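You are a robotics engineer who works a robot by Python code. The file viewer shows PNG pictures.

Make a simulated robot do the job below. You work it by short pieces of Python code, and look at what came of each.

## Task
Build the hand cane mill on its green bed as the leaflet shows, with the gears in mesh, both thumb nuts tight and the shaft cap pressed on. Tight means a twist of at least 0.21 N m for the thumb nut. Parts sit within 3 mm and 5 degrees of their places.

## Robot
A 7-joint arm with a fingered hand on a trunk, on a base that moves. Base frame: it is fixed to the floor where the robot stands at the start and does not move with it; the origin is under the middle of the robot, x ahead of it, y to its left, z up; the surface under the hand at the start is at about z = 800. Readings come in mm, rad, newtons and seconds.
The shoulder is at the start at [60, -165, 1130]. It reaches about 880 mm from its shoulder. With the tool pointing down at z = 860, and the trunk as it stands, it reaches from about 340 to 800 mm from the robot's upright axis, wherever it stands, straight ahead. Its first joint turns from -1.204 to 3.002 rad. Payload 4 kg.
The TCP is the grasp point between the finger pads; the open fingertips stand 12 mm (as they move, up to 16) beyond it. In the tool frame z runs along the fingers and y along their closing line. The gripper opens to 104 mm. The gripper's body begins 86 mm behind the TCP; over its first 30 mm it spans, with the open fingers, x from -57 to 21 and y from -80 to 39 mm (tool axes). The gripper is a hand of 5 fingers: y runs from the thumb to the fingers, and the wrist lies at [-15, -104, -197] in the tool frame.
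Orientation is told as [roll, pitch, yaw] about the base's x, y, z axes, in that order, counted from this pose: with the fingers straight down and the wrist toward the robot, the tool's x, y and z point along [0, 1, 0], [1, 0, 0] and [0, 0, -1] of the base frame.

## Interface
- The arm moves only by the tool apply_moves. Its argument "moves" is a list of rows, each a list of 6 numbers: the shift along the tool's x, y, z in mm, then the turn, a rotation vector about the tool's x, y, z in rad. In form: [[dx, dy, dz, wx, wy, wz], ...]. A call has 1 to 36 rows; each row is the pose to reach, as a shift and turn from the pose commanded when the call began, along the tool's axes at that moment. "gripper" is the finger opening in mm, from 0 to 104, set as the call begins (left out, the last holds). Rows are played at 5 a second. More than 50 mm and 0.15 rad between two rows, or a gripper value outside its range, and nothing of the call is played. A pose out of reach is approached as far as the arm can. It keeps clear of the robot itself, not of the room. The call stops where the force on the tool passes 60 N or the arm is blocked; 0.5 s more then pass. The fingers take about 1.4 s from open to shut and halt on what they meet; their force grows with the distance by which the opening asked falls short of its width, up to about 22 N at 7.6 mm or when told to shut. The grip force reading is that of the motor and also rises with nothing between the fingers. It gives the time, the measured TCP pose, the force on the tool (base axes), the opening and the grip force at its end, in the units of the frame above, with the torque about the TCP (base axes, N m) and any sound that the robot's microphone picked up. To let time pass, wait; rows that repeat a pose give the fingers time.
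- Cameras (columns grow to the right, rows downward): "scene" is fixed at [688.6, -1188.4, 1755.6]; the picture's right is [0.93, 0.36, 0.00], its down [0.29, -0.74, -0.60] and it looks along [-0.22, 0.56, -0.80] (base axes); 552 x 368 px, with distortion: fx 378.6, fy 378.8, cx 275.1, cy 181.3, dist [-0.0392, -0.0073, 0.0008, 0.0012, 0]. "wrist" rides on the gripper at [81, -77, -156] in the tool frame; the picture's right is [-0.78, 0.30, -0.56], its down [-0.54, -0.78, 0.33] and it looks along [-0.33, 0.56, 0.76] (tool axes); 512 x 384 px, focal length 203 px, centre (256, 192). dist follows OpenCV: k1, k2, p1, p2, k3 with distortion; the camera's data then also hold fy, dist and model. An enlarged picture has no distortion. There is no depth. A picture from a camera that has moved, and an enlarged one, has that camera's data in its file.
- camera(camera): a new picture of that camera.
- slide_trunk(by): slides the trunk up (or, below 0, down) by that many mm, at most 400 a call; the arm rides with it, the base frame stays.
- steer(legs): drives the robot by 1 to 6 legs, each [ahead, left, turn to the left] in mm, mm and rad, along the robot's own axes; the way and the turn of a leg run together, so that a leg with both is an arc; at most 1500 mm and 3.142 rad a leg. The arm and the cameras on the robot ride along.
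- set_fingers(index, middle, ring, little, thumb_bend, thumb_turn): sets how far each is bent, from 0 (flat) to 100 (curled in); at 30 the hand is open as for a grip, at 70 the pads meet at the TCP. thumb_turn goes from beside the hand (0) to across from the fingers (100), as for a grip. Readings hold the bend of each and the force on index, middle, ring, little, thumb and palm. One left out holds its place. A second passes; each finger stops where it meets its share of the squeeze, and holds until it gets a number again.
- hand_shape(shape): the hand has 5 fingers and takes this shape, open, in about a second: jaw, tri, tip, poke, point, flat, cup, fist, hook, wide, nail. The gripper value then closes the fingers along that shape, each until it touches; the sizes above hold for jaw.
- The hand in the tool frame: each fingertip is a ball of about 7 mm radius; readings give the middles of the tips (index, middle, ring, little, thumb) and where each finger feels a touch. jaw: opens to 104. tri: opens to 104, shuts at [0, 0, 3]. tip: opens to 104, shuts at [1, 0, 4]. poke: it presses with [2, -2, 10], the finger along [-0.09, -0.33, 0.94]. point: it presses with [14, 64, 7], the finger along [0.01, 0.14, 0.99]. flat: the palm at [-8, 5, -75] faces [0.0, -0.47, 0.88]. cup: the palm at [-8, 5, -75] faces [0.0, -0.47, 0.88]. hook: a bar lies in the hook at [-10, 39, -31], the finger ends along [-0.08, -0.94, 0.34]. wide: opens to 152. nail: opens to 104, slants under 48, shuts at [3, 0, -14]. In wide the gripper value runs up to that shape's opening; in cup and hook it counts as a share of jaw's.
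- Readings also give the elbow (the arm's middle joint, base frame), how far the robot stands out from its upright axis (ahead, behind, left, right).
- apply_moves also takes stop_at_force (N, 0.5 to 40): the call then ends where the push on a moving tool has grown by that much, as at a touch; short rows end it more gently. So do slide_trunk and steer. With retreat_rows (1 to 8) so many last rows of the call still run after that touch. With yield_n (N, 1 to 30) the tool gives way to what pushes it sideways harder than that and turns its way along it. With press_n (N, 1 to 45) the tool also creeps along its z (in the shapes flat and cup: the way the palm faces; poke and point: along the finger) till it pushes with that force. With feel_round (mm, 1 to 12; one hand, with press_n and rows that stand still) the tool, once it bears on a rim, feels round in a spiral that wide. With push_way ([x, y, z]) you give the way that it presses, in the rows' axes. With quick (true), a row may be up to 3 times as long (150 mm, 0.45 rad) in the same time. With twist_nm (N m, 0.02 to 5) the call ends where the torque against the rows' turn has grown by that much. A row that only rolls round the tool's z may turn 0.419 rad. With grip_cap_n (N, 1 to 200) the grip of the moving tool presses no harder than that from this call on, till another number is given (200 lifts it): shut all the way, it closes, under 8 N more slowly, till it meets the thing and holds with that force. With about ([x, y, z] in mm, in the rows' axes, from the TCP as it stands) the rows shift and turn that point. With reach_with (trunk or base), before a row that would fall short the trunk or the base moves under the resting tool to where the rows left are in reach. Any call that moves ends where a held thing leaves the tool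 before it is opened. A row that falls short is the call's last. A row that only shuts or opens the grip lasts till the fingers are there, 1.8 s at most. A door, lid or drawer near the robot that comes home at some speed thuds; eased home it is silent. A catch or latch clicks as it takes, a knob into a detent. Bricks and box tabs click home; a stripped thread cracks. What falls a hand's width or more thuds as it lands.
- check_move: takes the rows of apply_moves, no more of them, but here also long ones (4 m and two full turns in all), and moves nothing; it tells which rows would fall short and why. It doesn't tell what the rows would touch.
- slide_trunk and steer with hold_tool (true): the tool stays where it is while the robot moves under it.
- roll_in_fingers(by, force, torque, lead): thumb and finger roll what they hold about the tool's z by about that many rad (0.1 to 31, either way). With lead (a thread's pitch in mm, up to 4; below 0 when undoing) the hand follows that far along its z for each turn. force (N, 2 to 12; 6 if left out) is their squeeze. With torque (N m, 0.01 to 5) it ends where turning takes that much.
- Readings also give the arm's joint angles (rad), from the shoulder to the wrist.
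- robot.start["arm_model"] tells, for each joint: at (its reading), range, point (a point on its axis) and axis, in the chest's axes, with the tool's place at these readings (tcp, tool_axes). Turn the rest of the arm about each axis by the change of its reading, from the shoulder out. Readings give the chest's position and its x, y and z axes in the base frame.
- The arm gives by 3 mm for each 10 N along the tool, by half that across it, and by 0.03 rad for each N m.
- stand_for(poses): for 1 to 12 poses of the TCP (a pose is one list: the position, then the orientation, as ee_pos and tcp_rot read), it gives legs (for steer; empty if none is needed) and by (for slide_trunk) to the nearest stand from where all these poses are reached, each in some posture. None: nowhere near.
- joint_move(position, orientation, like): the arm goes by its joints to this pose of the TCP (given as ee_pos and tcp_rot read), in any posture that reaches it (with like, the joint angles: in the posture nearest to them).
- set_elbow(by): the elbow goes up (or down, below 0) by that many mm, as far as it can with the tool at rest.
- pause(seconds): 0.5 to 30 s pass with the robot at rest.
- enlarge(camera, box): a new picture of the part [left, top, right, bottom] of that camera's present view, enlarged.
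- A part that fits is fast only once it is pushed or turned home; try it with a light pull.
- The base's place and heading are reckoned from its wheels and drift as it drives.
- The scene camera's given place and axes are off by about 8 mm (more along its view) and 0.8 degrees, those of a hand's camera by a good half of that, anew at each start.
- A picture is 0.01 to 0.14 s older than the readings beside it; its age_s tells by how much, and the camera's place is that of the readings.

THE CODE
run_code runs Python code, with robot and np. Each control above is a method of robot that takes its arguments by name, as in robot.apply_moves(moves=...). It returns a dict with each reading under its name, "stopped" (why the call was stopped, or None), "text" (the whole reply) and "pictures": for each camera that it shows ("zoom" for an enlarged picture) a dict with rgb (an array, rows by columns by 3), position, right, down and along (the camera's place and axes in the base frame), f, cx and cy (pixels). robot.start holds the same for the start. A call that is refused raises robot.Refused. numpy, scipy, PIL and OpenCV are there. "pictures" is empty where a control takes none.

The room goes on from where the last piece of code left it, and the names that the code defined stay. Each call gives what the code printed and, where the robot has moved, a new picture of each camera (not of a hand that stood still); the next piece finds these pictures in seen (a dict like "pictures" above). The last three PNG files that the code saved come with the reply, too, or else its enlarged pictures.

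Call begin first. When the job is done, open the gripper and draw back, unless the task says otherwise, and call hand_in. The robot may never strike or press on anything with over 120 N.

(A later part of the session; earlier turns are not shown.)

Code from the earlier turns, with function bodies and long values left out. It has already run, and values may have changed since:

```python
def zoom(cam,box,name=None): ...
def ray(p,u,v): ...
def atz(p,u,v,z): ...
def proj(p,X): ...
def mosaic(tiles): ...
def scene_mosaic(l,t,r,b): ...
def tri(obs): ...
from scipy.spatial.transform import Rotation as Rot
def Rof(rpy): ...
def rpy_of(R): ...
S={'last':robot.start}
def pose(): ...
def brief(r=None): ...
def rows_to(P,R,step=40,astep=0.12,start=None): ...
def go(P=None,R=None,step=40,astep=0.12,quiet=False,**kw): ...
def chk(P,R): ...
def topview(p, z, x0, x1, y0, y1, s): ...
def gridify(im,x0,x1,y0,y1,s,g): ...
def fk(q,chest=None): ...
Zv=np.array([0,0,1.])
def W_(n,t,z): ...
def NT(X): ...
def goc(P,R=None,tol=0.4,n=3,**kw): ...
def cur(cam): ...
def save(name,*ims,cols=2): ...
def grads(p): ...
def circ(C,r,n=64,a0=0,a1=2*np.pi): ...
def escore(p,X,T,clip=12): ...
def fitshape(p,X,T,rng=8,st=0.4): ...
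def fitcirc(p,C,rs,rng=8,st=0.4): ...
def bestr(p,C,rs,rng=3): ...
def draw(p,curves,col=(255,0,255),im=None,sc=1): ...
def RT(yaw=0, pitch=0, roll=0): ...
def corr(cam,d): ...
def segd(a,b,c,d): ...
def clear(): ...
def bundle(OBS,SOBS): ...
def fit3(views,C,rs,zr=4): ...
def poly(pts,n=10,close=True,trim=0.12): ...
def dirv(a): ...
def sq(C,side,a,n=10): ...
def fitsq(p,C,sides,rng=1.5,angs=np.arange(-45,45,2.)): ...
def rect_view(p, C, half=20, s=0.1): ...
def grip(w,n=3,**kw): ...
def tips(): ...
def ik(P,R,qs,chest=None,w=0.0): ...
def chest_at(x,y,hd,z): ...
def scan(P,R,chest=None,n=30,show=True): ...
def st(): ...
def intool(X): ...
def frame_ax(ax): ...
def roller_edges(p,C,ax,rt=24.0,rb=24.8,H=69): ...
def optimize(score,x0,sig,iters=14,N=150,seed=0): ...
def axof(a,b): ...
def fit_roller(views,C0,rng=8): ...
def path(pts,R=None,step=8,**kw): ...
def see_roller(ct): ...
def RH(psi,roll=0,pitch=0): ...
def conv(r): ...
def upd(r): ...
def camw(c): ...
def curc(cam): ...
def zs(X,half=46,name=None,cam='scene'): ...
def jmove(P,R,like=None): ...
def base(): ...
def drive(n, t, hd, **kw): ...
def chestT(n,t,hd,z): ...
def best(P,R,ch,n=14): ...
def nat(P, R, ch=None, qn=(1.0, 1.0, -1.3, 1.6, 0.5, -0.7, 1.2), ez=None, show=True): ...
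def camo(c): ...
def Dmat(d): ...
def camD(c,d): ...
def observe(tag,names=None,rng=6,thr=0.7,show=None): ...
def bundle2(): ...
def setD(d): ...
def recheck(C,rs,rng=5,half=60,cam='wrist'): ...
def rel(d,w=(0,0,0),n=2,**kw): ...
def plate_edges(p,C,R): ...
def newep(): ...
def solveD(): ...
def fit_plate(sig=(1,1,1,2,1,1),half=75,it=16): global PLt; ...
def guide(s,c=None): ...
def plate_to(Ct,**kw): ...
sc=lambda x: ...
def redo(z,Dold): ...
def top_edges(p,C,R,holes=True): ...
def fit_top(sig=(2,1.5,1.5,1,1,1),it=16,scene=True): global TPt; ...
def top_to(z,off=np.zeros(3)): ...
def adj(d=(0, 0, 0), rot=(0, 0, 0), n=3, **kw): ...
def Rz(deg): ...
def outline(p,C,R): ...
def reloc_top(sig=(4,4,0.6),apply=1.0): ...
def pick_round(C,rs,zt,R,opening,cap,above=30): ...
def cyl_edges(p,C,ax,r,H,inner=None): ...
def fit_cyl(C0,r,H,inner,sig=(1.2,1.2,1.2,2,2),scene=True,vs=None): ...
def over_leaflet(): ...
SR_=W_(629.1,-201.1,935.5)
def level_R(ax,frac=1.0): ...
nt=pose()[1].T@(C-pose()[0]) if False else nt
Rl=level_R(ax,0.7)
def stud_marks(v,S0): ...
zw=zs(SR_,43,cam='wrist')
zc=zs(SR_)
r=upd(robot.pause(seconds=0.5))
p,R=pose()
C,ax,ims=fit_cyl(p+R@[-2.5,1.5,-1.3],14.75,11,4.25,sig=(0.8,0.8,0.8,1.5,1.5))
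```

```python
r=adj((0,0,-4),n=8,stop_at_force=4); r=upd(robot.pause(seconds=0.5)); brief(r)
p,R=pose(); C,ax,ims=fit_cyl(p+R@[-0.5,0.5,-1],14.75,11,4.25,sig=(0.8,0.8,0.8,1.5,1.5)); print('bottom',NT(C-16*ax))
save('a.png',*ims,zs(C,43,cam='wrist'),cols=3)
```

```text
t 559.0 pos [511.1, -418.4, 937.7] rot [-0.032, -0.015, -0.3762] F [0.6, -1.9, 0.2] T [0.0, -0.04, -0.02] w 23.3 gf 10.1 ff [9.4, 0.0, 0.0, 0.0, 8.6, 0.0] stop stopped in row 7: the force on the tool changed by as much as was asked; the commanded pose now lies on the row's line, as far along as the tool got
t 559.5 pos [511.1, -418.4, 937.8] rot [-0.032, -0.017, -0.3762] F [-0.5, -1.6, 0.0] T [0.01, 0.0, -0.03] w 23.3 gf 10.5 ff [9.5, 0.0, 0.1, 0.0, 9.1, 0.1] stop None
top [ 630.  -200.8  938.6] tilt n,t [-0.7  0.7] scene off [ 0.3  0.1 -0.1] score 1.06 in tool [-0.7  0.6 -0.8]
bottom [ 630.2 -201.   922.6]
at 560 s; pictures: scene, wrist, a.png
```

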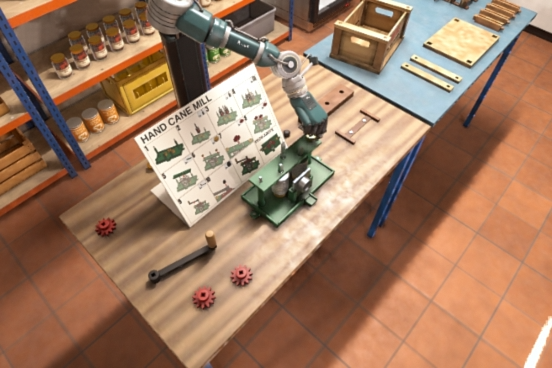

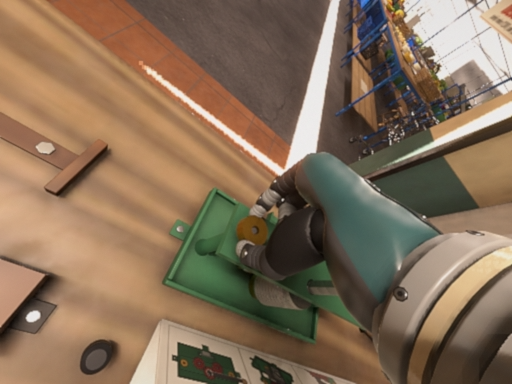

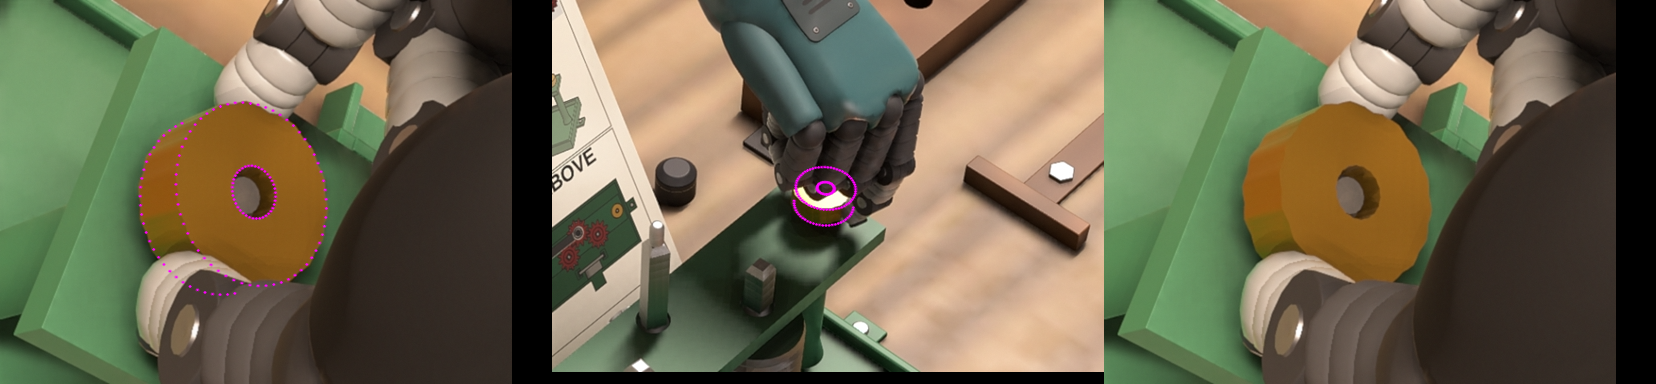

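```python
grip(32,3,grip_cap_n=200)
goc(np.r_[C[:2],937.0],RH(0),tol=0.6)
r=upd(robot.roll_in_fingers(by=6.28,force=6,torque=0.12,lead=1.25)); print(r['text'])
C,ax,ims=fit_cyl(C-[0,0,1.5],14.75,11,4.25,sig=(0.6,0.6,1.5,1,1)); 
save('a.png',*ims,zs(C,43,cam='wrist'),cols=3)
```

```text
t 561.2 pos [513.0, -417.7, 937.0] rot [-0.03, -0.017, -0.3762] F [0.2, -0.4, -0.4] T [-0.02, 0.01, -0.01] w 31.4 gf 0.0 ff [0.1, 0.1, 0.0, 0.0, 0.0, 0.0] stop None
t 563.5 pos [510.9, -419.7, 937.4] rot [0.001, -0.001, -0.3762] F [0.5, -0.1, -0.2] T [0.0, -0.02, 0.0] w 31.4 gf 0.0 ff [0.0, 0.0, 0.0, 0.0, 0.0, 0.0] stop None
t: 586.1
ee_pos: [515.9, -420.7, 935.9]
tcp_rot: [-0.005, 0.003, -0.379]
force: [-0.1, 0.4, 0.2]
mean force: [-0.09, -0.14, -0.03]
ft_torque: [0.0, 0.03, 0.0]
width: 31.7
gripper_force: 0.0
shape: tip
bend: [58.0, 95.0, 97.0, 98.0, 60.0, 100.0]
finger forces: [0.0, 0.0, 0.1, 0.0, 0.0, 0.0]
fingertips: [[7.1, 21.5, 3.9], [-8.4, -3.1, -50.9], [-25.1, -5.8, -59.1], [-36.3, -7.3, -64.8], [-7.1, -22.7, 3.0]]
joint angles: [1.25, 0.147, -1.874, 0.977, 0.827, -0.705, 1.134]
elbow: [136.9, -465.3, 1280.7]
trunk travel left (down, up): [-889.0, 21.0]
robot x, y, heading: [-79.6, -95.5, -0.568]
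stands out: [723.0, 240.0, 240.0, 276.0]
chest position: [-78.3, -101.8, 1394.4]
chest axes: [[0.8445, -0.5355, -0.0034], [0.5355, 0.8445, 0.0012], [0.0022, -0.0028, 1.0]]
fingers rolled: 6.283
strokes: 10
top [ 630.5 -200.4  938.2] tilt n,t [-0.2  0.1] scene off [-1.2 -1.3 -0.5] score 1.07 in tool [ 0.5  0.5 -2.3]
at 586 s; pictures: scene, wrist, a.png
```

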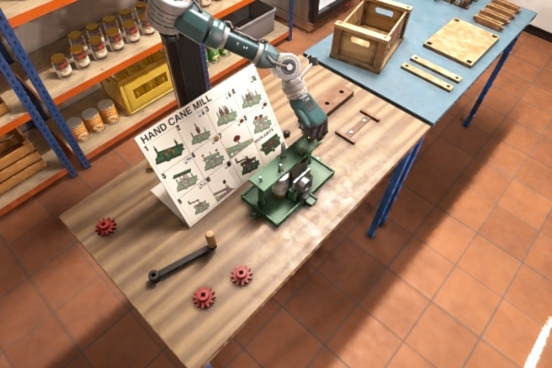

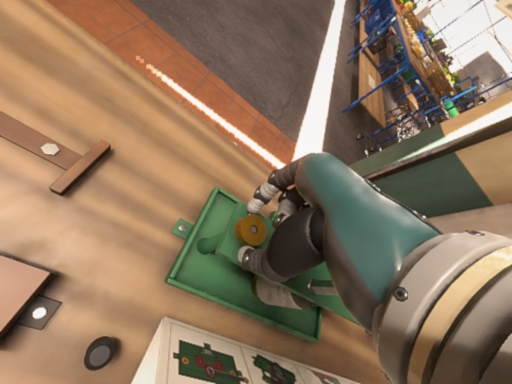

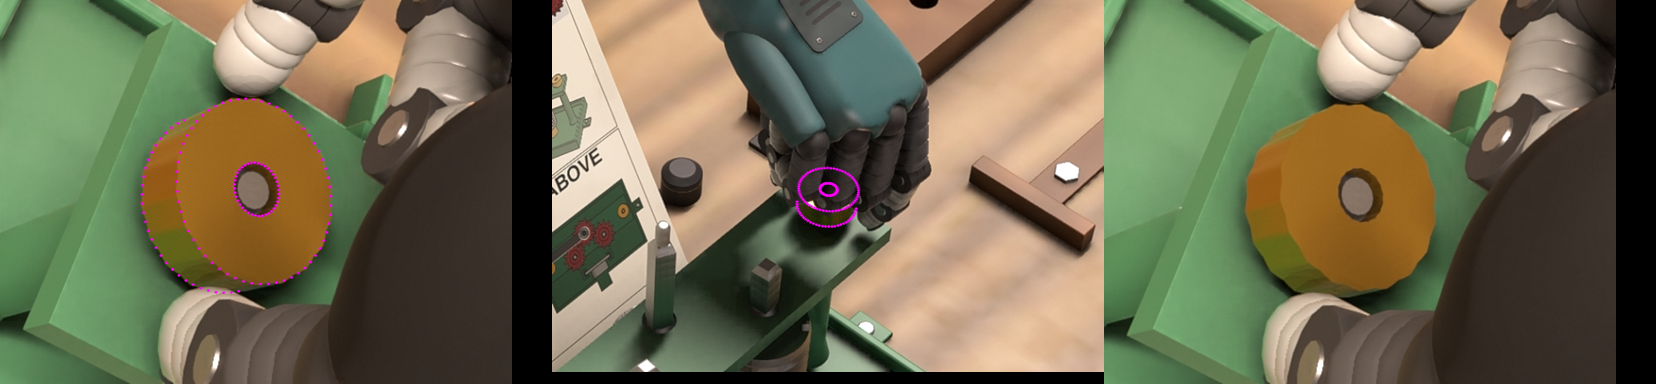

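```python
r=upd(robot.roll_in_fingers(by=15,force=6,torque=0.12,lead=2.0)); print(r['text'][-330:]); brief(r)
z=zs(C-[0,0,3],43,cam='wrist'); save('a.png',z,zs(C-[0,0,3]))
```

```text
p): [-889.0, 21.0]
robot x, y, heading: [-79.7, -95.5, -0.568]
stands out: [727.0, 240.0, 240.0, 240.0]
chest position: [-77.0, -101.8, 1394.6]
chest axes: [[0.8444, -0.5356, -0.0033], [0.5356, 0.8444, 0.0008], [0.0024, -0.0024, 1.0]]
fingers rolled: 10.594
strokes: 16
stopped: the twist at the wrist rose to the torque asked for
t 634.1 pos [514.0, -417.2, 931.7] rot [0.01, -0.005, -1.0272] F [0.2, 0.7, 0.1] T [0.03, -0.01, 0.0] w 36.2 gf 0.0 ff [0.3, 0.1, 0.0, 0.0, 0.0, 0.0] stop the twist at the wrist rose to the torque asked for
at 634 s; pictures: scene, wrist, a.png
```

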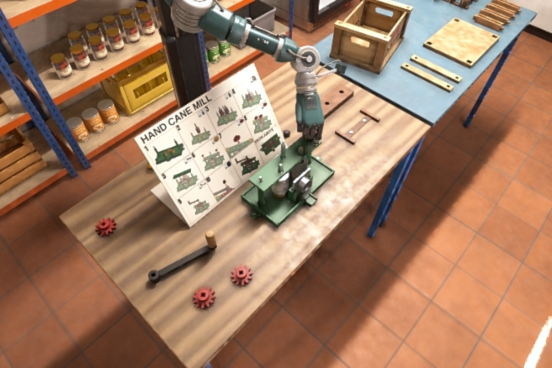

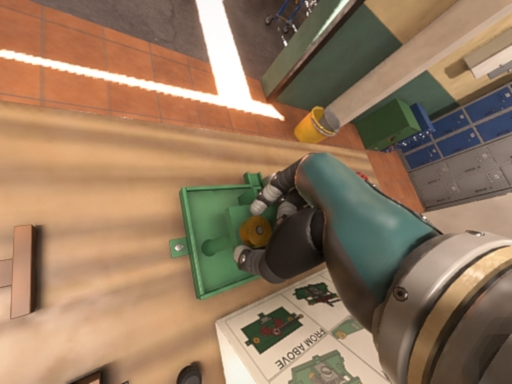

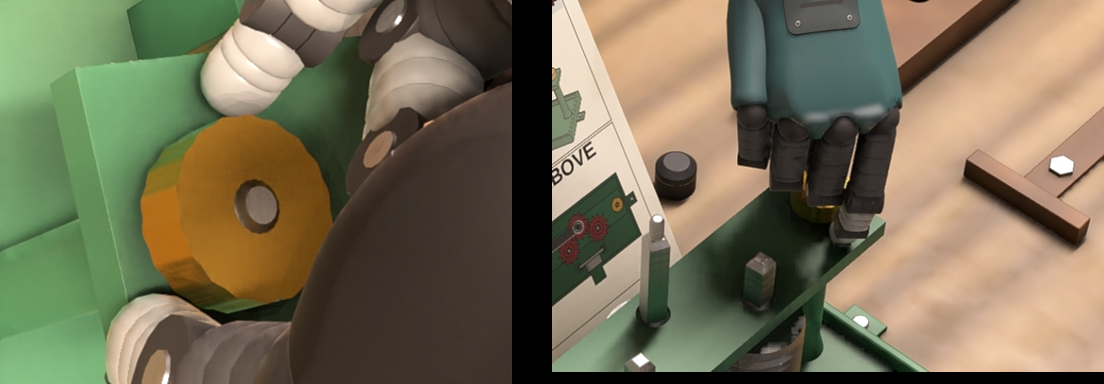

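```python
grip(44,3)
goc(np.r_[C[:2],933.0],RH(15),tol=0.6,astep=0.1); upd(robot.pause(seconds=0.5)); st()
C,ax,ims=fit_cyl(np.r_[C[:2],934.5],14.75,11,4.25,sig=(0.6,0.6,1,0.7,0.7)); e=intool(C)
if np.linalg.norm(e[:2])>0.8: rel([e[0]*0.8,e[1]*0.8,0])
def meanT(n=4):
    T=[];F=[]
    for i in range(n):
        r=upd(robot.pause(seconds=0.5)); T.append(r['ft_torque'][2]); F.append(r['force'])
    return np.mean(T),np.mean(F,0)
T0,F0=meanT(); print('rest',T0,F0)
r=grip(0,4,grip_cap_n=200); print(r['fingertips'])
def tighten(goal=0.27,maxturn=1.0,step=0.06):
    tot=0
    while tot<maxturn:
        r=upd(robot.apply_moves(moves=[[0,0,0,0,0,step/2],[0,0,0,0,0,step],[0,0,0,0,0,step]])); tot+=step
        T,F=meanT(2); print('turn %.2f torque %.3f'%(tot,T-T0),F,r['finger forces'][0],r['fingertips'][0],r['fingertips'][4],[l for l in r['text'].split('\n') if 'sound' in l or 'hear' in l])
        if T-T0>goal:
            T,F=meanT(6); print('  hold %.3f'%(T-T0))
            if T-T0>goal-0.015: break
    return tot
tighten(maxturn=0.7); st()
save('a.png',zs(C,43,cam='wrist'),zs(C))
```

```text
t 635.1 pos [514.1, -417.0, 931.6] rot [0.01, -0.003, -1.0272] F [-0.6, -0.5, -0.2] T [0.01, -0.03, -0.02] w 44.8 gf 0.1 ff [0.0, 0.0, 0.1, 0.0, 0.1, 0.0] stop None
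t 639.2 pos [512.3, -418.2, 933.2] rot [0.002, 0.001, -0.1182] F [0.8, -0.4, 0.8] T [0.04, 0.01, 0.02] w 45.1 gf 0.1 ff [0.1, 0.0, 0.1, 0.1, 0.0, 0.1] stop None
q [1.187, 0.183, -1.751, 0.93, 0.983, -0.576, 0.658] {'fore': 122, 'upper': 220, 'cam': 154, 'elbow': array([ 283., -395., 1267.]), 'chest': 1394.6} []
top [ 629.1 -200.1  935.3] tilt n,t [-0.4  0.1] scene off [-0.9 -0.9 -0. ] score 1.09 in tool [-0.2 -1.5 -2. ]
t 640.3 pos [510.2, -419.4, 932.5] rot [0.001, -0.002, -0.1182] F [0.1, 0.8, -0.1] T [0.02, 0.02, -0.02] w 45.1 gf 0.0 ff [0.0, 0.0, 0.1, 0.0, 0.0, 0.0] stop None
rest -0.01 [ 0.  -0.2  0.3]
t 644.9 pos [510.4, -421.4, 933.8] rot [-0.003, 0.003, -0.1182] F [-1.5, -2.3, 0.7] T [-0.03, 0.01, -0.04] w 23.1 gf 21.9 ff [18.6, 0.1, 0.0, 0.0, 20.4, 0.0] stop None
[[4.1, 17.0, 4.3], [-9.2, -3.3, -57.1], [-24.6, -5.9, -65.1], [-36.5, -6.6, -70.2], [0.7, -19.7, 2.9]]
turn 0.06 torque 0.105 [-3.  -0.9 -0.1] 18.7 [4.1, 17.0, 4.3] [0.2, -20.0, 2.6] []
turn 0.12 torque 0.125 [0.2 3.4 0.1] 20.2 [0.1, 17.1, 3.6] [3.8, -18.8, 3.1] []
turn 0.18 torque -0.005 [-2.4  2.5  0.8] 17.2 [3.3, 17.0, 3.9] [2.1, -18.6, 2.8] []
turn 0.24 torque 0.040 [0.7 3.  0.1] 18.8 [3.3, 17.0, 3.9] [1.3, -18.6, 3.3] []
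turn 0.30 torque 0.120 [-0.9  2.8  0.3] 19.6 [3.3, 17.0, 3.9] [-0.1, -19.0, 2.8] []
turn 0.36 torque 0.200 [-0.9  2.8 -0. ] 20.0 [3.2, 16.1, 3.6] [1.1, -18.5, 2.8] []
turn 0.42 torque 0.080 [15.9  2.1 -0. ] 22.5 [3.4, 16.3, 4.0] [1.4, -19.2, 2.9] []
turn 0.48 torque 0.070 [11.8 -0.4 -4.2] 24.3 [2.2, 8.2, 2.7] [9.9, 6.6, -4.3] []
turn 0.54 torque 0.050 [10.8 -0.5 -3.4] 23.3 [1.2, 6.4, 3.5] [9.6, 6.5, -3.4] []
turn 0.60 torque 0.070 [13.  -0.9 -2.9] 25.4 [1.2, 6.4, 3.5] [9.6, 6.5, -3.4] []
turn 0.66 torque 0.070 [14.9 -0.7 -4. ] 27.5 [1.2, 6.4, 3.5] [9.6, 6.5, -3.4] []
turn 0.72 torque 0.090 [14.7  0.5 -3.5] 27.1 [1.2, 6.4, 3.5] [9.6, 6.5, -3.4] []
q [1.145, 0.031, -1.674, 0.867, 0.588, -1.037, 1.492] {'fore': 119, 'upper': 202, 'cam': 165, 'elbow': array([ 290., -346., 1250.]), 'chest': 1394.3} []
at 667 s; pictures: scene, wrist, a.png
```

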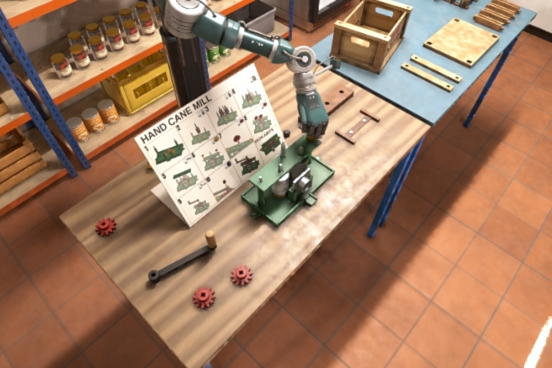

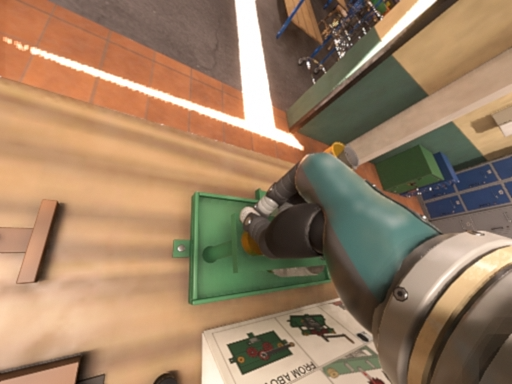

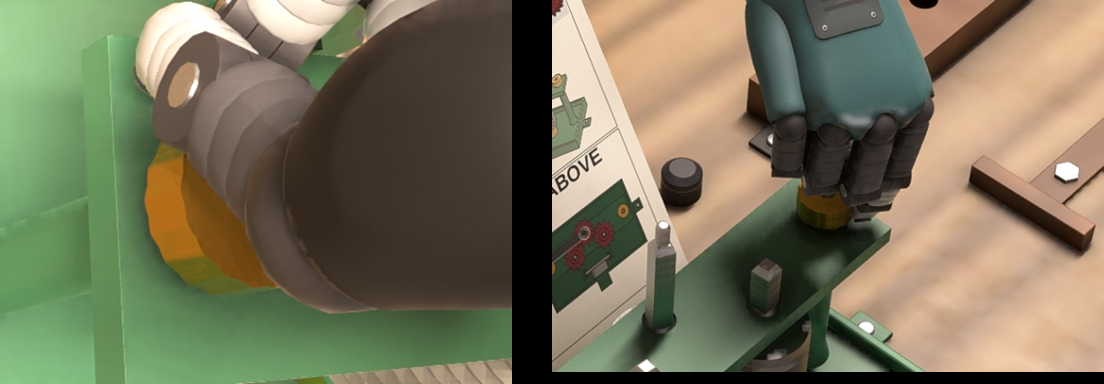

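```python
grip(46,4)
go(pose()[0]+[0,0,15],step=5); upd(robot.set_elbow(by=35)); st()
goc(np.r_[C[:2],945.0],RH(15),tol=0.8,astep=0.1); upd(robot.pause(seconds=0.5))
C,ax,ims=fit_cyl(np.r_[C[:2],934.5],14.75,11,4.25,sig=(0.6,0.6,1,0.7,0.7))
goc(np.r_[C[:2],930.5],RH(15),tol=0.6,stop_at_force=4); upd(robot.pause(seconds=0.5)); st()
C,ax,ims=fit_cyl(np.r_[C[:2],934.5],14.75,11,4.25,sig=(0.6,0.6,1,0.7,0.7)); e=intool(C)
z0=zs(C,43,cam='wrist')
r=upd(robot.roll_in_fingers(by=3,force=10,torque=0.28,lead=2.0)); print(r['text'][-200:]); brief(r); st()
save('a.png',z0,zs(C,43,cam='wrist'),zs(C),cols=3)
```

```text
t 670.0 pos [525.1, -416.8, 936.3] rot [0.017, -0.018, -0.8262] F [0.1, 0.3, -0.1] T [0.04, 0.0, 0.0] w 46.6 gf 0.1 ff [0.0, 0.0, 0.0, 0.0, 0.0, 0.1] stop None
t 670.9 pos [517.5, -415.9, 950.0] rot [0.008, -0.014, -0.8242] F [-0.6, -0.5, 0.2] T [-0.04, 0.01, 0.02] w 46.6 gf 0.0 ff [0.0, 0.0, 0.0, 0.0, 0.0, 0.1] stop None
q [1.271, 0.03, -1.904, 0.915, 0.773, -0.991, 1.595] {'fore': 139, 'upper': 231, 'cam': 166, 'elbow': array([ 303., -348., 1288.]), 'chest': 1394.0} []
t 676.1 pos [510.4, -419.6, 944.4] rot [0.005, 0.008, -0.1222] F [0.0, -0.4, -0.2] T [-0.01, 0.02, 0.0] w 46.6 gf 0.0 ff [0.0, 0.0, 0.0, 0.0, 0.0, 0.0] stop None
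top [ 629.  -201.5  935.5] tilt n,t [ 0.1 -0. ] scene off [-0.2 -0.1  0.1] score 1.22 in tool [ 0.  -0.2  8.9]
t 680.0 pos [510.6, -420.5, 930.2] rot [0.0, 0.0, -0.1202] F [0.8, 0.4, 1.6] T [-0.01, -0.01, -0.02] w 46.6 gf 0.1 ff [0.5, 0.1, 0.0, 0.0, 0.1, 0.0] stop None
q [1.278, 0.166, -1.965, 0.937, 1.079, -0.489, 0.768] {'fore': 128, 'upper': 237, 'cam': 153, 'elbow': array([ 291., -397., 1290.]), 'chest': 1395.1} []
top [ 629.1 -201.7  935.5] tilt n,t [-0. -0.] scene off [0.  0.1 0.1] score 0.99 in tool [ 0.9 -0.5 -5.4]
.0, 1393.7]
chest axes: [[0.8445, -0.5356, -0.0035], [0.5356, 0.8445, 0.0013], [0.0022, -0.003, 1.0]]
fingers rolled: 2.81
strokes: 8
stopped: it turns too hard, or the strokes slip, at about 0.17 N m
t 747.4 pos [513.1, -419.7, 933.3] rot [-0.005, -0.007, 0.2368] F [0.5, 0.3, -0.3] T [-0.02, 0.0, 0.01] w 64.5 gf 0.1 ff [0.1, 0.1, 0.0, 0.1, 0.0, 0.0] stop it turns too hard, or the strokes slip, at about 0.17 N m
q [1.182, 0.178, -1.714, 0.803, 1.564, -0.51, -0.218] {'fore': 125, 'upper': 215, 'cam': 138, 'elbow': array([ 282., -394., 1260.]), 'chest': 1393.7} []
at 747 s; pictures: scene, wrist, a.png
```

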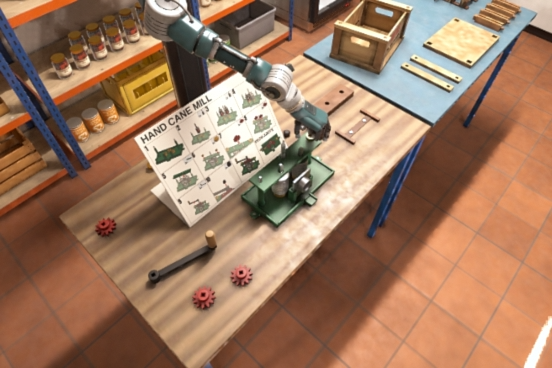

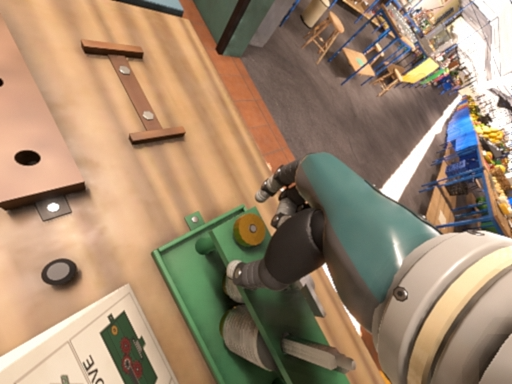

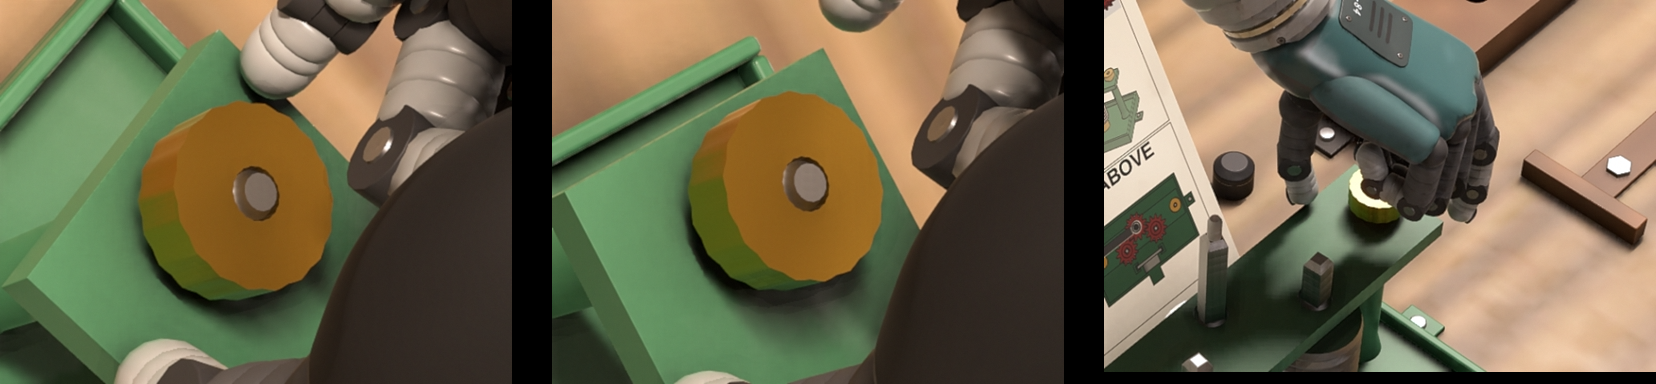

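```python
go(pose()[0]+[0,0,30],step=10)
upd(robot.hand_shape(shape='tri')); grip(48,3); upd(robot.set_elbow(by=30))
NC=W_(629.1,-201.6,935.5)
goc(np.r_[NC[:2],948.0],RH(20),tol=0.8,astep=0.1)
goc(np.r_[NC[:2],932.3],RH(20),tol=0.6,stop_at_force=4); upd(robot.pause(seconds=0.5)); st()
C,ax,ims=fit_cyl(NC,14.75,11,4.25,sig=(0.6,0.6,0.6,0.7,0.7)); e=intool(C)
if np.linalg.norm(e[:2]-[-0.4,-1])>0.9: rel([(e[0]+0.4)*0.8,(e[1]+1)*0.8,0])
T0,F0=meanT(); print('rest',T0,F0)
r=grip(0,4,grip_cap_n=200); print(r['fingertips'])
def tighten(goal=0.27,maxturn=1.0,step=0.06):
    tot=0; log=[]
    while tot<maxturn-1e-6:
        r=upd(robot.apply_moves(moves=[[0,0,0,0,0,step/2],[0,0,0,0,0,step],[0,0,0,0,0,step]])); tot+=step
        T,F=meanT(2); ft=S['last']['fingertips']; ff=S['last']['finger forces']
        print('turn %.2f yaw %.3f torque %.3f'%(tot,S['last']['tcp_rot'][2],T-T0),F,ff[:2],ff[4],ft[0],ft[1],ft[4],[l for l in r['text'].split('\n') if 'sound' in l or 'hear' in l])
        if np.linalg.norm(F)>9: print('side force'); break
        if T-T0>goal:
            T,F=meanT(6); print('  hold %.3f'%(T-T0),F)
            if T-T0>goal-0.015: break
    return tot
z0=zs(NC,43,cam='wrist')
tighten(maxturn=0.6); st()
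save('a.png',z0,zs(C,43,cam='wrist'),zs(C),cols=3)
```

```text
t 749.1 pos [512.6, -419.5, 963.2] rot [-0.003, -0.004, 0.2348] F [0.2, 0.9, 0.4] T [-0.02, 0.01, -0.04] w 64.5 gf 0.1 ff [0.0, 0.0, 0.0, 0.0, 0.0, 0.0] stop None
t 751.9 pos [511.2, -419.0, 961.6] rot [-0.003, -0.004, 0.2348] F [-0.8, 0.4, -0.4] T [-0.06, 0.02, 0.01] w 47.7 gf 0.1 ff [0.0, 0.0, 0.0, 0.0, 0.1, 0.0] stop None
t 755.8 pos [509.9, -419.0, 948.7] rot [-0.003, 0.001, -0.0292] F [-0.1, 0.1, 0.3] T [-0.02, 0.02, 0.0] w 47.7 gf 0.0 ff [0.1, 0.0, 0.1, 0.0, 0.0, 0.1] stop None
t 758.4 pos [511.3, -420.7, 931.1] rot [-0.007, -0.002, -0.0252] F [0.2, -0.5, -0.6] T [0.02, -0.04, 0.0] w 47.7 gf 0.0 ff [0.0, 0.0, 0.1, 0.0, 0.0, 0.0] stop None
q [1.328, 0.15, -2.072, 0.927, 1.269, -0.403, 0.607] {'fore': 136, 'upper': 247, 'cam': 150, 'elbow': array([ 301., -389., 1304.]), 'chest': 1392.9} []
top [ 629.8 -200.5  935.1] tilt n,t [-0.3  0.2] scene off [-0.9 -0.8 -0.4] score 1.11 in tool [ 1.9  0.1 -4.3]
t 759.6 pos [511.9, -418.6, 933.5] rot [-0.007, 0.0, -0.0252] F [0.4, -0.6, 0.0] T [0.0, 0.0, 0.02] w 47.7 gf 0.1 ff [0.0, 0.0, 0.0, 0.0, 0.0, 0.0] stop None
rest -0.005 [-0.2  0.1  0.2]
t 763.8 pos [511.8, -418.7, 933.4] rot [-0.009, -0.003, -0.0232] F [-0.4, 0.9, -0.2] T [-0.02, -0.04, 0.03] w 20.4 gf 21.8 ff [6.6, 9.3, 0.0, 0.1, 16.2, 0.0] stop None
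[[8.9, 13.5, 3.9], [-9.2, 15.2, 3.9], [-24.0, -7.4, -62.7], [-36.1, -8.7, -67.2], [0.0, -22.5, 3.3]]
turn 0.06 yaw -0.082 torque 0.120 [0.2 1.5 2.1] [11.3, 12.2] 20.5 [10.5, 14.1, 4.5] [-7.3, 15.4, 4.0] [-0.6, -21.4, 2.8] []
turn 0.12 yaw -0.145 torque 0.135 [3.4 4.3 0.6] [10.0, 12.4] 17.4 [8.6, 13.0, 4.7] [-9.9, 16.2, 4.2] [4.8, -19.6, 2.9] []
turn 0.18 yaw -0.209 torque -0.020 [2.9 3.9 0. ] [9.6, 16.9] 21.1 [10.2, 12.2, 3.5] [-7.9, 16.0, 4.0] [1.6, -20.1, 1.4] []
turn 0.24 yaw -0.265 torque -0.025 [2.3 4.9 1.4] [10.4, 16.5] 21.0 [9.8, 12.1, 4.1] [-7.9, 17.5, 4.0] [-0.8, -20.2, 2.4] []
turn 0.30 yaw -0.324 torque 0.060 [2.6 4.9 1.2] [8.9, 15.0] 19.2 [8.8, 11.1, 2.8] [-9.0, 16.7, 4.0] [-0.6, -20.3, 2.0] []
turn 0.36 yaw -0.375 torque 0.200 [2.7 4.6 0.4] [6.9, 14.3] 18.4 [8.8, 11.1, 2.8] [-11.7, 16.6, 3.8] [-2.1, -19.9, 1.3] []
turn 0.42 yaw -0.437 torque 0.255 [3.8 5.1 0.7] [10.7, 15.5] 18.9 [8.8, 11.1, 2.8] [-10.3, 16.8, 4.4] [0.2, -20.3, 1.9] []
turn 0.48 yaw -0.494 torque 0.285 [4.7 5.4 1.1] [10.5, 16.3] 19.0 [8.8, 11.1, 2.8] [-10.3, 16.8, 4.4] [0.6, -19.3, 2.1] []
  hold 0.202 [4.6 3.5 1.6]
turn 0.54 yaw -0.557 torque 0.260 [ 5.8  4.5 -0.2] [8.2, 15.6] 19.3 [8.8, 12.5, 3.8] [-9.5, 16.6, 4.4] [-1.3, -19.4, 2.6] []
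turn 0.60 yaw -0.619 torque 0.285 [5.7 3.6 0.1] [8.6, 16.2] 19.0 [8.8, 12.5, 3.8] [-7.8, 16.6, 3.7] [-1.3, -19.4, 2.6] []
  hold 0.298 [ 5.5  2.6 -0.1]
q [1.262, 0.075, -1.946, 0.939, 0.782, -0.831, 1.443] {'fore': 125, 'upper': 227, 'cam': 152, 'elbow': array([ 298., -363., 1282.]), 'chest': 1395.2} []
at 788 s; pictures: scene, wrist, a.png
```

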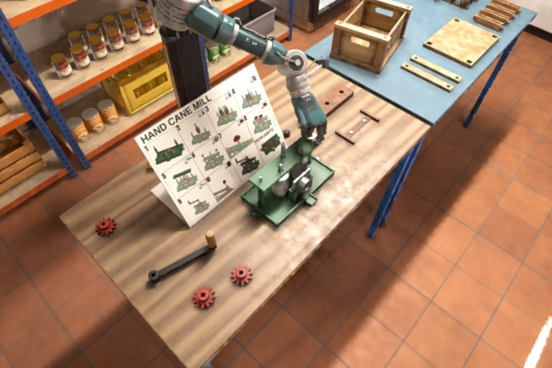

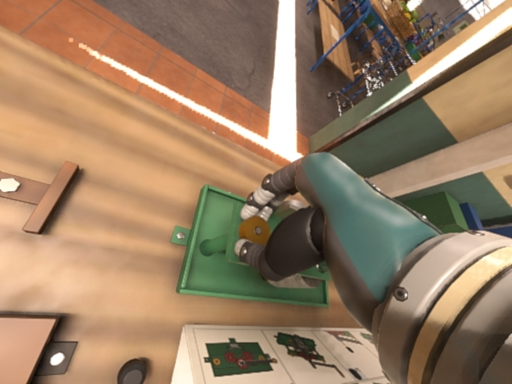

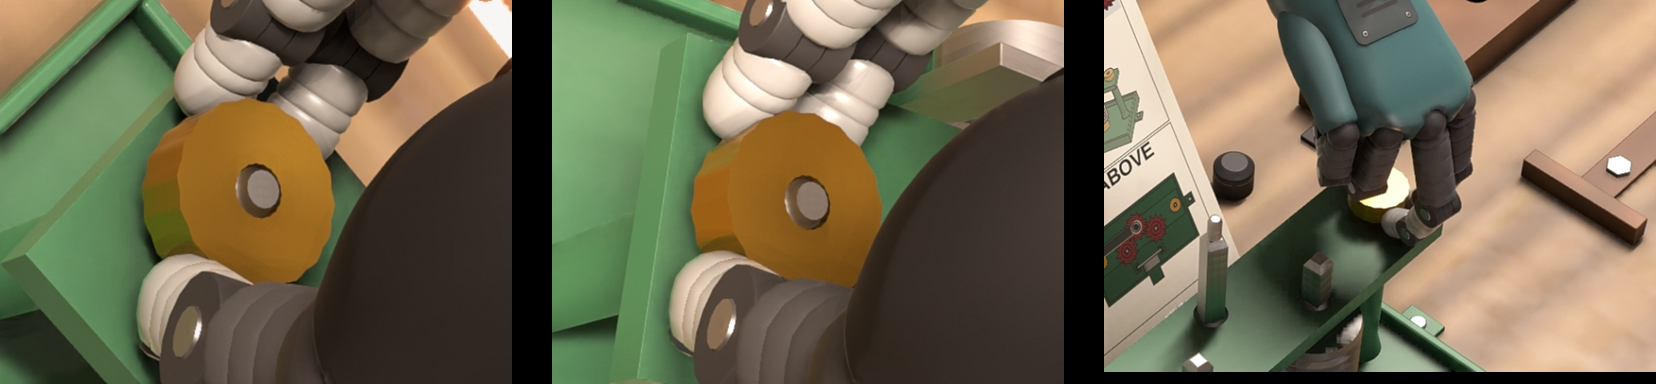

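```python
grip(48,4); go(pose()[0]+[0,0,40],step=10); go(W_(620,-250,1060),RH(0)); 
upd(robot.hand_shape(shape='tip')); grip(50,2)
go(W_(560,-450,1120),RH(0)); go(W_(280,-540,1120),RH(0)); st()
go(W_(272,-560,920),RH(0,0),step=25); st(); upd(robot.pause(seconds=0.5))
c,s,im=recheck(W_(276,-558,818),[4.25,14.75],6,43); print(NT(c))
o=pick_round(c,[4.25,14.75],815,RH(0),48,10)
if o: save('a.png',*o,zs(pose()[0],43,cam='wrist'),cols=3)
```

```text
t 790.4 pos [511.8, -417.5, 931.5] rot [-0.0, -0.007, -0.6072] F [-1.2, 0.1, -0.4] T [0.0, 0.01, 0.03] w 47.8 gf 0.2 ff [0.0, 0.1, 0.0, 0.1, 0.0, 0.0] stop None
t 791.6 pos [510.9, -418.5, 970.4] rot [0.001, -0.003, -0.6262] F [0.0, 0.3, 0.0] T [-0.01, 0.01, 0.02] w 47.8 gf 0.0 ff [0.0, 0.0, 0.0, 0.0, 0.0, 0.0] stop None
t 793.4 pos [483.7, -462.0, 1061.4] rot [-0.005, 0.0, -0.3792] F [0.0, 0.3, -0.2] T [-0.01, -0.01, -0.02] w 47.8 gf 0.1 ff [0.1, 0.0, 0.1, 0.1, 0.0, 0.0] stop None
t 796.3 pos [484.5, -462.6, 1062.0] rot [-0.005, 0.0, -0.3812] F [1.4, 0.1, -0.3] T [0.0, 0.0, -0.02] w 49.9 gf 0.1 ff [0.0, 0.1, 0.0, 0.0, 0.0, 0.0] stop None
t 798.6 pos [353.3, -625.8, 1119.3] rot [0.004, 0.002, -0.3812] F [-0.2, -0.4, 0.7] T [-0.02, 0.02, 0.01] w 49.8 gf 0.1 ff [0.0, 0.1, 0.1, 0.0, 0.0, 0.0] stop None
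t 801.2 pos [60.3, -605.8, 1121.5] rot [0.003, -0.002, -0.3712] F [0.6, 0.5, 0.3] T [0.03, -0.01, 0.01] w 49.8 gf 0.1 ff [0.1, 0.0, 0.0, 0.0, 0.0, 0.0] stop None
q [1.606, 1.792, -1.866, 2.231, 1.169, -0.756, 0.382] {'fore': 323, 'upper': 514, 'cam': 275, 'elbow': array([-131., -614., 1386.]), 'chest': 1394.5} []
t 804.1 pos [48.0, -620.8, 916.4] rot [-0.001, -0.003, -0.3802] F [0.0, -0.2, 0.3] T [-0.02, 0.03, 0.0] w 49.8 gf 0.0 ff [0.1, 0.0, 0.0, 0.0, 0.1, 0.0] stop None
q [1.161, 1.433, -2.094, 1.831, -0.03, -0.274, 1.518] {'fore': 220, 'upper': 502, 'cam': 189, 'elbow': array([ -22., -635., 1364.]), 'chest': 1398.9} []
recheck wrist [0.3 1.8 0. ] 0.79
[ 276.3 -556.2  818. ]
t 806.8 pos [52.0, -619.3, 845.4] rot [0.003, -0.002, -0.3792] F [-0.9, 0.8, -0.1] T [-0.03, -0.01, -0.01] w 48.7 gf 0.1 ff [0.0, 0.0, 0.0, 0.0, 0.1, 0.0] stop None
q [0.787, 1.274, -1.827, 1.621, -0.426, -0.257, 1.899] {'fore': 215, 'upper': 452, 'cam': 198, 'elbow': array([   3., -624., 1313.]), 'chest': 1398.9} []
recheck wrist [-0.6  1.   0. ] 0.73
t 810.8 pos [51.9, -619.0, 815.4] rot [-0.004, 0.004, -0.3792] F [-0.9, 0.1, -0.1] T [0.0, -0.01, 0.01] w 48.7 gf 0.1 ff [0.0, 0.1, 0.0, 0.1, 0.0, 0.0] stop None
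recheck wrist [-0.1 -1.8  0. ] 0.74
in tool [-1.3 -0.5 -1.7]
t 812.0 pos [50.9, -618.9, 816.2] rot [-0.004, 0.004, -0.3792] F [-0.3, -0.3, -0.2] T [0.03, 0.02, 0.01] w 48.7 gf 0.0 ff [0.0, 0.0, 0.1, 0.0, 0.0, 0.0] stop None
t 814.5 pos [50.3, -620.1, 814.4] rot [-0.004, 0.004, -0.3792] F [0.5, 0.7, 0.4] T [0.0, -0.02, 0.03] w 23.2 gf 9.5 ff [8.4, 0.0, 0.0, 0.0, 8.2, 0.0] stop None
[[1.0, 18.6, 4.6], [-9.3, -3.8, -58.1], [-25.2, -5.7, -65.4], [-36.2, -5.2, -70.8], [0.2, -20.9, 2.8]]
t 815.8 pos [49.1, -620.5, 841.3] rot [-0.004, 0.004, -0.3792] F [-0.4, 0.4, -0.7] T [0.0, 0.0, -0.03] w 23.9 gf 10.0 ff [8.7, 0.1, 0.1, 0.0, 8.5, 0.0] stop None
t 816.3 pos [49.0, -620.2, 840.9] rot [-0.004, 0.004, -0.3792] F [-0.2, -0.3, -0.8] T [-0.01, 0.01, 0.02] w 23.9 gf 10.1 ff [8.6, 0.0, 0.1, 0.0, 8.6, 0.0] stop None
[[0.3, 17.7, 3.9], [-9.3, -1.5, -57.9], [-24.3, -3.8, -65.7], [-37.6, -4.8, -70.0], [0.8, -20.3, 2.2]]
at 816 s; pictures: scene, wrist, a.png
```

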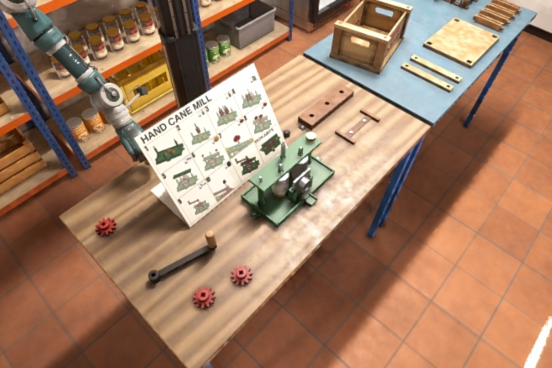

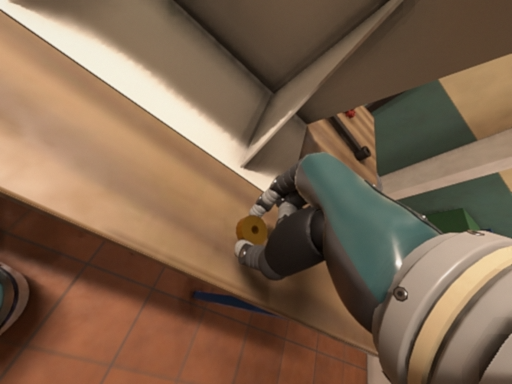

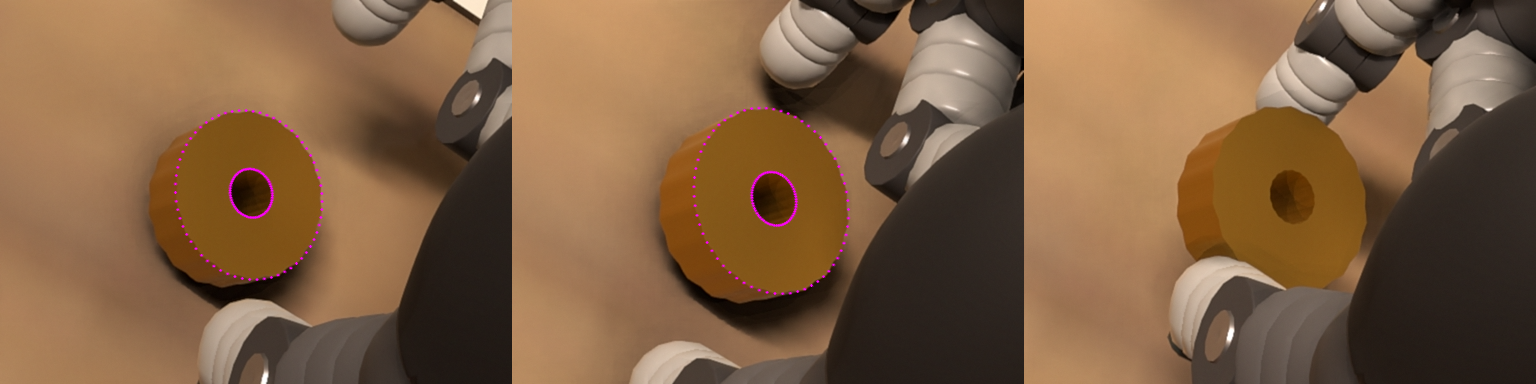

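```python
path([W_(272,-550,950),W_(280,-540,1120)],RH(0),step=22); st()
path([W_(560,-470,1120)],RH(0),step=25); st()
SL_=W_(631.8,-417.3,935.5)
path([W_(625,-430,1070),SL_+[0,0,70]],RH(0),step=20); upd(robot.set_elbow(by=30)); st(); upd(robot.pause(seconds=0.5))
z=zs(SL_,43,cam='wrist'); c,s=fitcirc(z,SL_,[3.0],3,0.25); print('stud seen',NT(c),s)
z2=zs(SL_); c2,s=fitcirc(z2,SL_,[3.0],2,0.25); print('stud scene',NT(c2),s)
p,R=pose(); C,ax,ims=fit_cyl(p+R@[-1,-0.7,0],14.75,11,4.25); nt=intool(C)
SL_=(c+c2)/2; Rl=level_R(ax,0.8)
goc(SL_+[0,0,25]-Rl@nt,Rl,tol=0.7,step=8); st(); upd(robot.pause(seconds=0.5))
p,R=pose(); C,ax,ims=fit_cyl(p+R@nt,14.75,11,4.25,sig=(0.8,0.8,0.8,1.5,1.5)); print('bottom',NT(C-17*ax),'stud',NT(SL_))
zw=zs(SL_,43,cam='wrist'); zc=zs(SL_)
save('a.png',*ims,draw(zw,stud_marks(zw,SL_)),draw(zc,stud_marks(zc,SL_)))
```

```text
t 821.2 pos [58.9, -603.6, 1117.8] rot [0.001, -0.002, -0.3812] F [-0.5, -0.1, -0.5] T [-0.03, 0.01, 0.01] w 22.2 gf 9.8 ff [8.3, 0.0, 0.1, 0.0, 8.1, 0.1] stop None
q [1.405, 1.785, -1.7, 2.238, 1.147, -0.71, 0.435] {'fore': 322, 'upper': 513, 'cam': 273, 'elbow': array([-128., -616., 1399.]), 'chest': 1392.8} []
t 826.0 pos [349.7, -643.5, 1121.2] rot [0.001, -0.002, -0.3812] F [0.4, -0.6, -0.2] T [0.01, -0.04, 0.01] w 22.1 gf 10.0 ff [8.1, 0.0, 0.1, 0.0, 7.9, 0.0] stop None
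q [1.456, 0.909, -1.625, 1.503, 1.173, -0.843, 0.565] {'fore': 255, 'upper': 377, 'cam': 228, 'elbow': array([ 155., -588., 1370.]), 'chest': 1397.4} []
t 828.7 pos [433.4, -621.4, 1005.7] rot [-0.002, -0.004, -0.3712] F [0.9, 0.1, -0.8] T [0.01, -0.02, -0.02] w 22.1 gf 9.9 ff [8.0, 0.0, 0.0, 0.1, 7.9, 0.1] stop None
q [1.388, 0.55, -1.895, 1.07, 1.225, -0.543, 0.625] {'fore': 180, 'upper': 306, 'cam': 190, 'elbow': array([ 243., -509., 1342.]), 'chest': 1401.7} []
stud seen [ 630.6 -418.1  935.5] 0.62102456167309
stud scene [ 631.  -416.8  935.5] 0.8730958549824894
top [ 630.7 -421.7 1006.2] tilt n,t [ 0.7 -0.5] scene off [0.6 0.7 0. ] score 1.02 in tool [-3.8 -1.3 -1.1]
t 833.5 pos [433.7, -619.1, 960.1] rot [-0.012, -0.014, -0.3712] F [0.0, -0.4, -0.2] T [-0.01, 0.04, -0.01] w 22.1 gf 9.1 ff [7.9, 0.1, 0.0, 0.1, 7.9, 0.0] stop None
q [1.293, 0.497, -1.881, 0.97, 1.169, -0.475, 0.639] {'fore': 142, 'upper': 276, 'cam': 163, 'elbow': array([ 251., -493., 1313.]), 'chest': 1401.7} []
top [ 631.9 -417.8  960.4] tilt n,t [ 0.6 -0.3] scene off [-0.4 -0.1  0.1] score 1.06 in tool [-2.9  0.2 -0.3]
bottom [ 631.7 -417.7  943.4] stud [ 630.8 -417.5  935.5]
at 834 s; pictures: scene, wrist, a.png
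```

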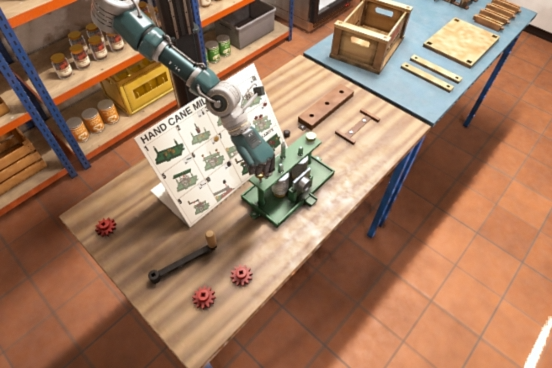

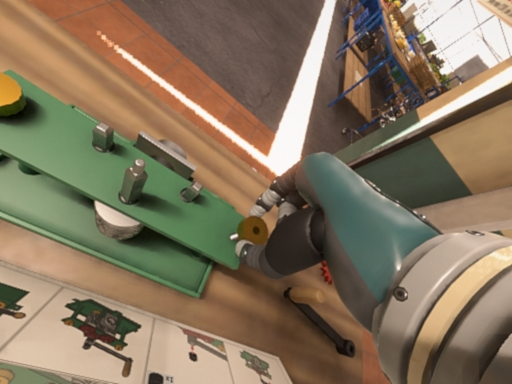

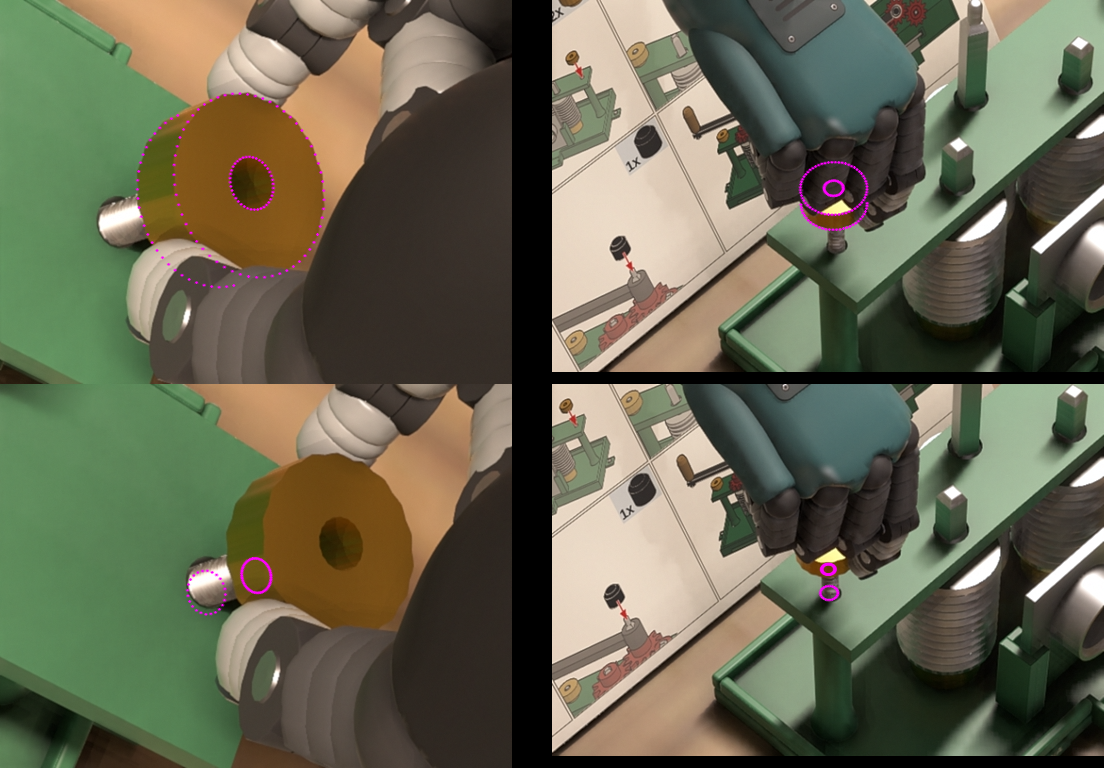

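```python
adj((0,0.6,-3))
r=adj((0,0,-22),n=20,stop_at_force=3.5); r=upd(robot.pause(seconds=0.5)); brief(r)
p,R=pose(); C,ax,ims=fit_cyl(p+R@[-2,0,-0.5],14.75,11,4.25,sig=(0.8,0.8,0.8,1.5,1.5))
save('a.png',*ims,zs(C,43,cam='wrist'),cols=3)
```

```text
t 834.8 pos [433.9, -618.8, 956.2] rot [-0.01, -0.014, -0.3712] F [-0.8, -0.2, -0.7] T [0.0, 0.01, -0.01] w 22.1 gf 9.5 ff [8.0, 0.0, 0.0, 0.0, 7.9, 0.1] stop None
t 839.4 pos [433.2, -618.9, 937.4] rot [-0.012, -0.014, -0.3712] F [-1.2, 1.9, 1.5] T [-0.01, 0.03, 0.01] w 23.6 gf 9.7 ff [8.2, 0.0, 0.0, 0.0, 9.7, 0.0] stop stopped in row 21: the force on the tool changed by as much as was asked; the commanded pose now lies on the row's line, as far along as the tool got
t 839.9 pos [433.3, -618.9, 937.4] rot [-0.012, -0.014, -0.3712] F [-1.3, 1.7, 1.2] T [-0.01, 0.0, -0.03] w 23.6 gf 10.1 ff [8.2, 0.0, 0.0, 0.1, 9.7, 0.0] stop None
top [ 631.3 -417.8  939.1] tilt n,t [0.7 1.2] scene off [1.1 1.1 0.2] score 0.99 in tool [-2.6  0.2 -1.7]
at 840 s; pictures: scene, wrist, a.png
```

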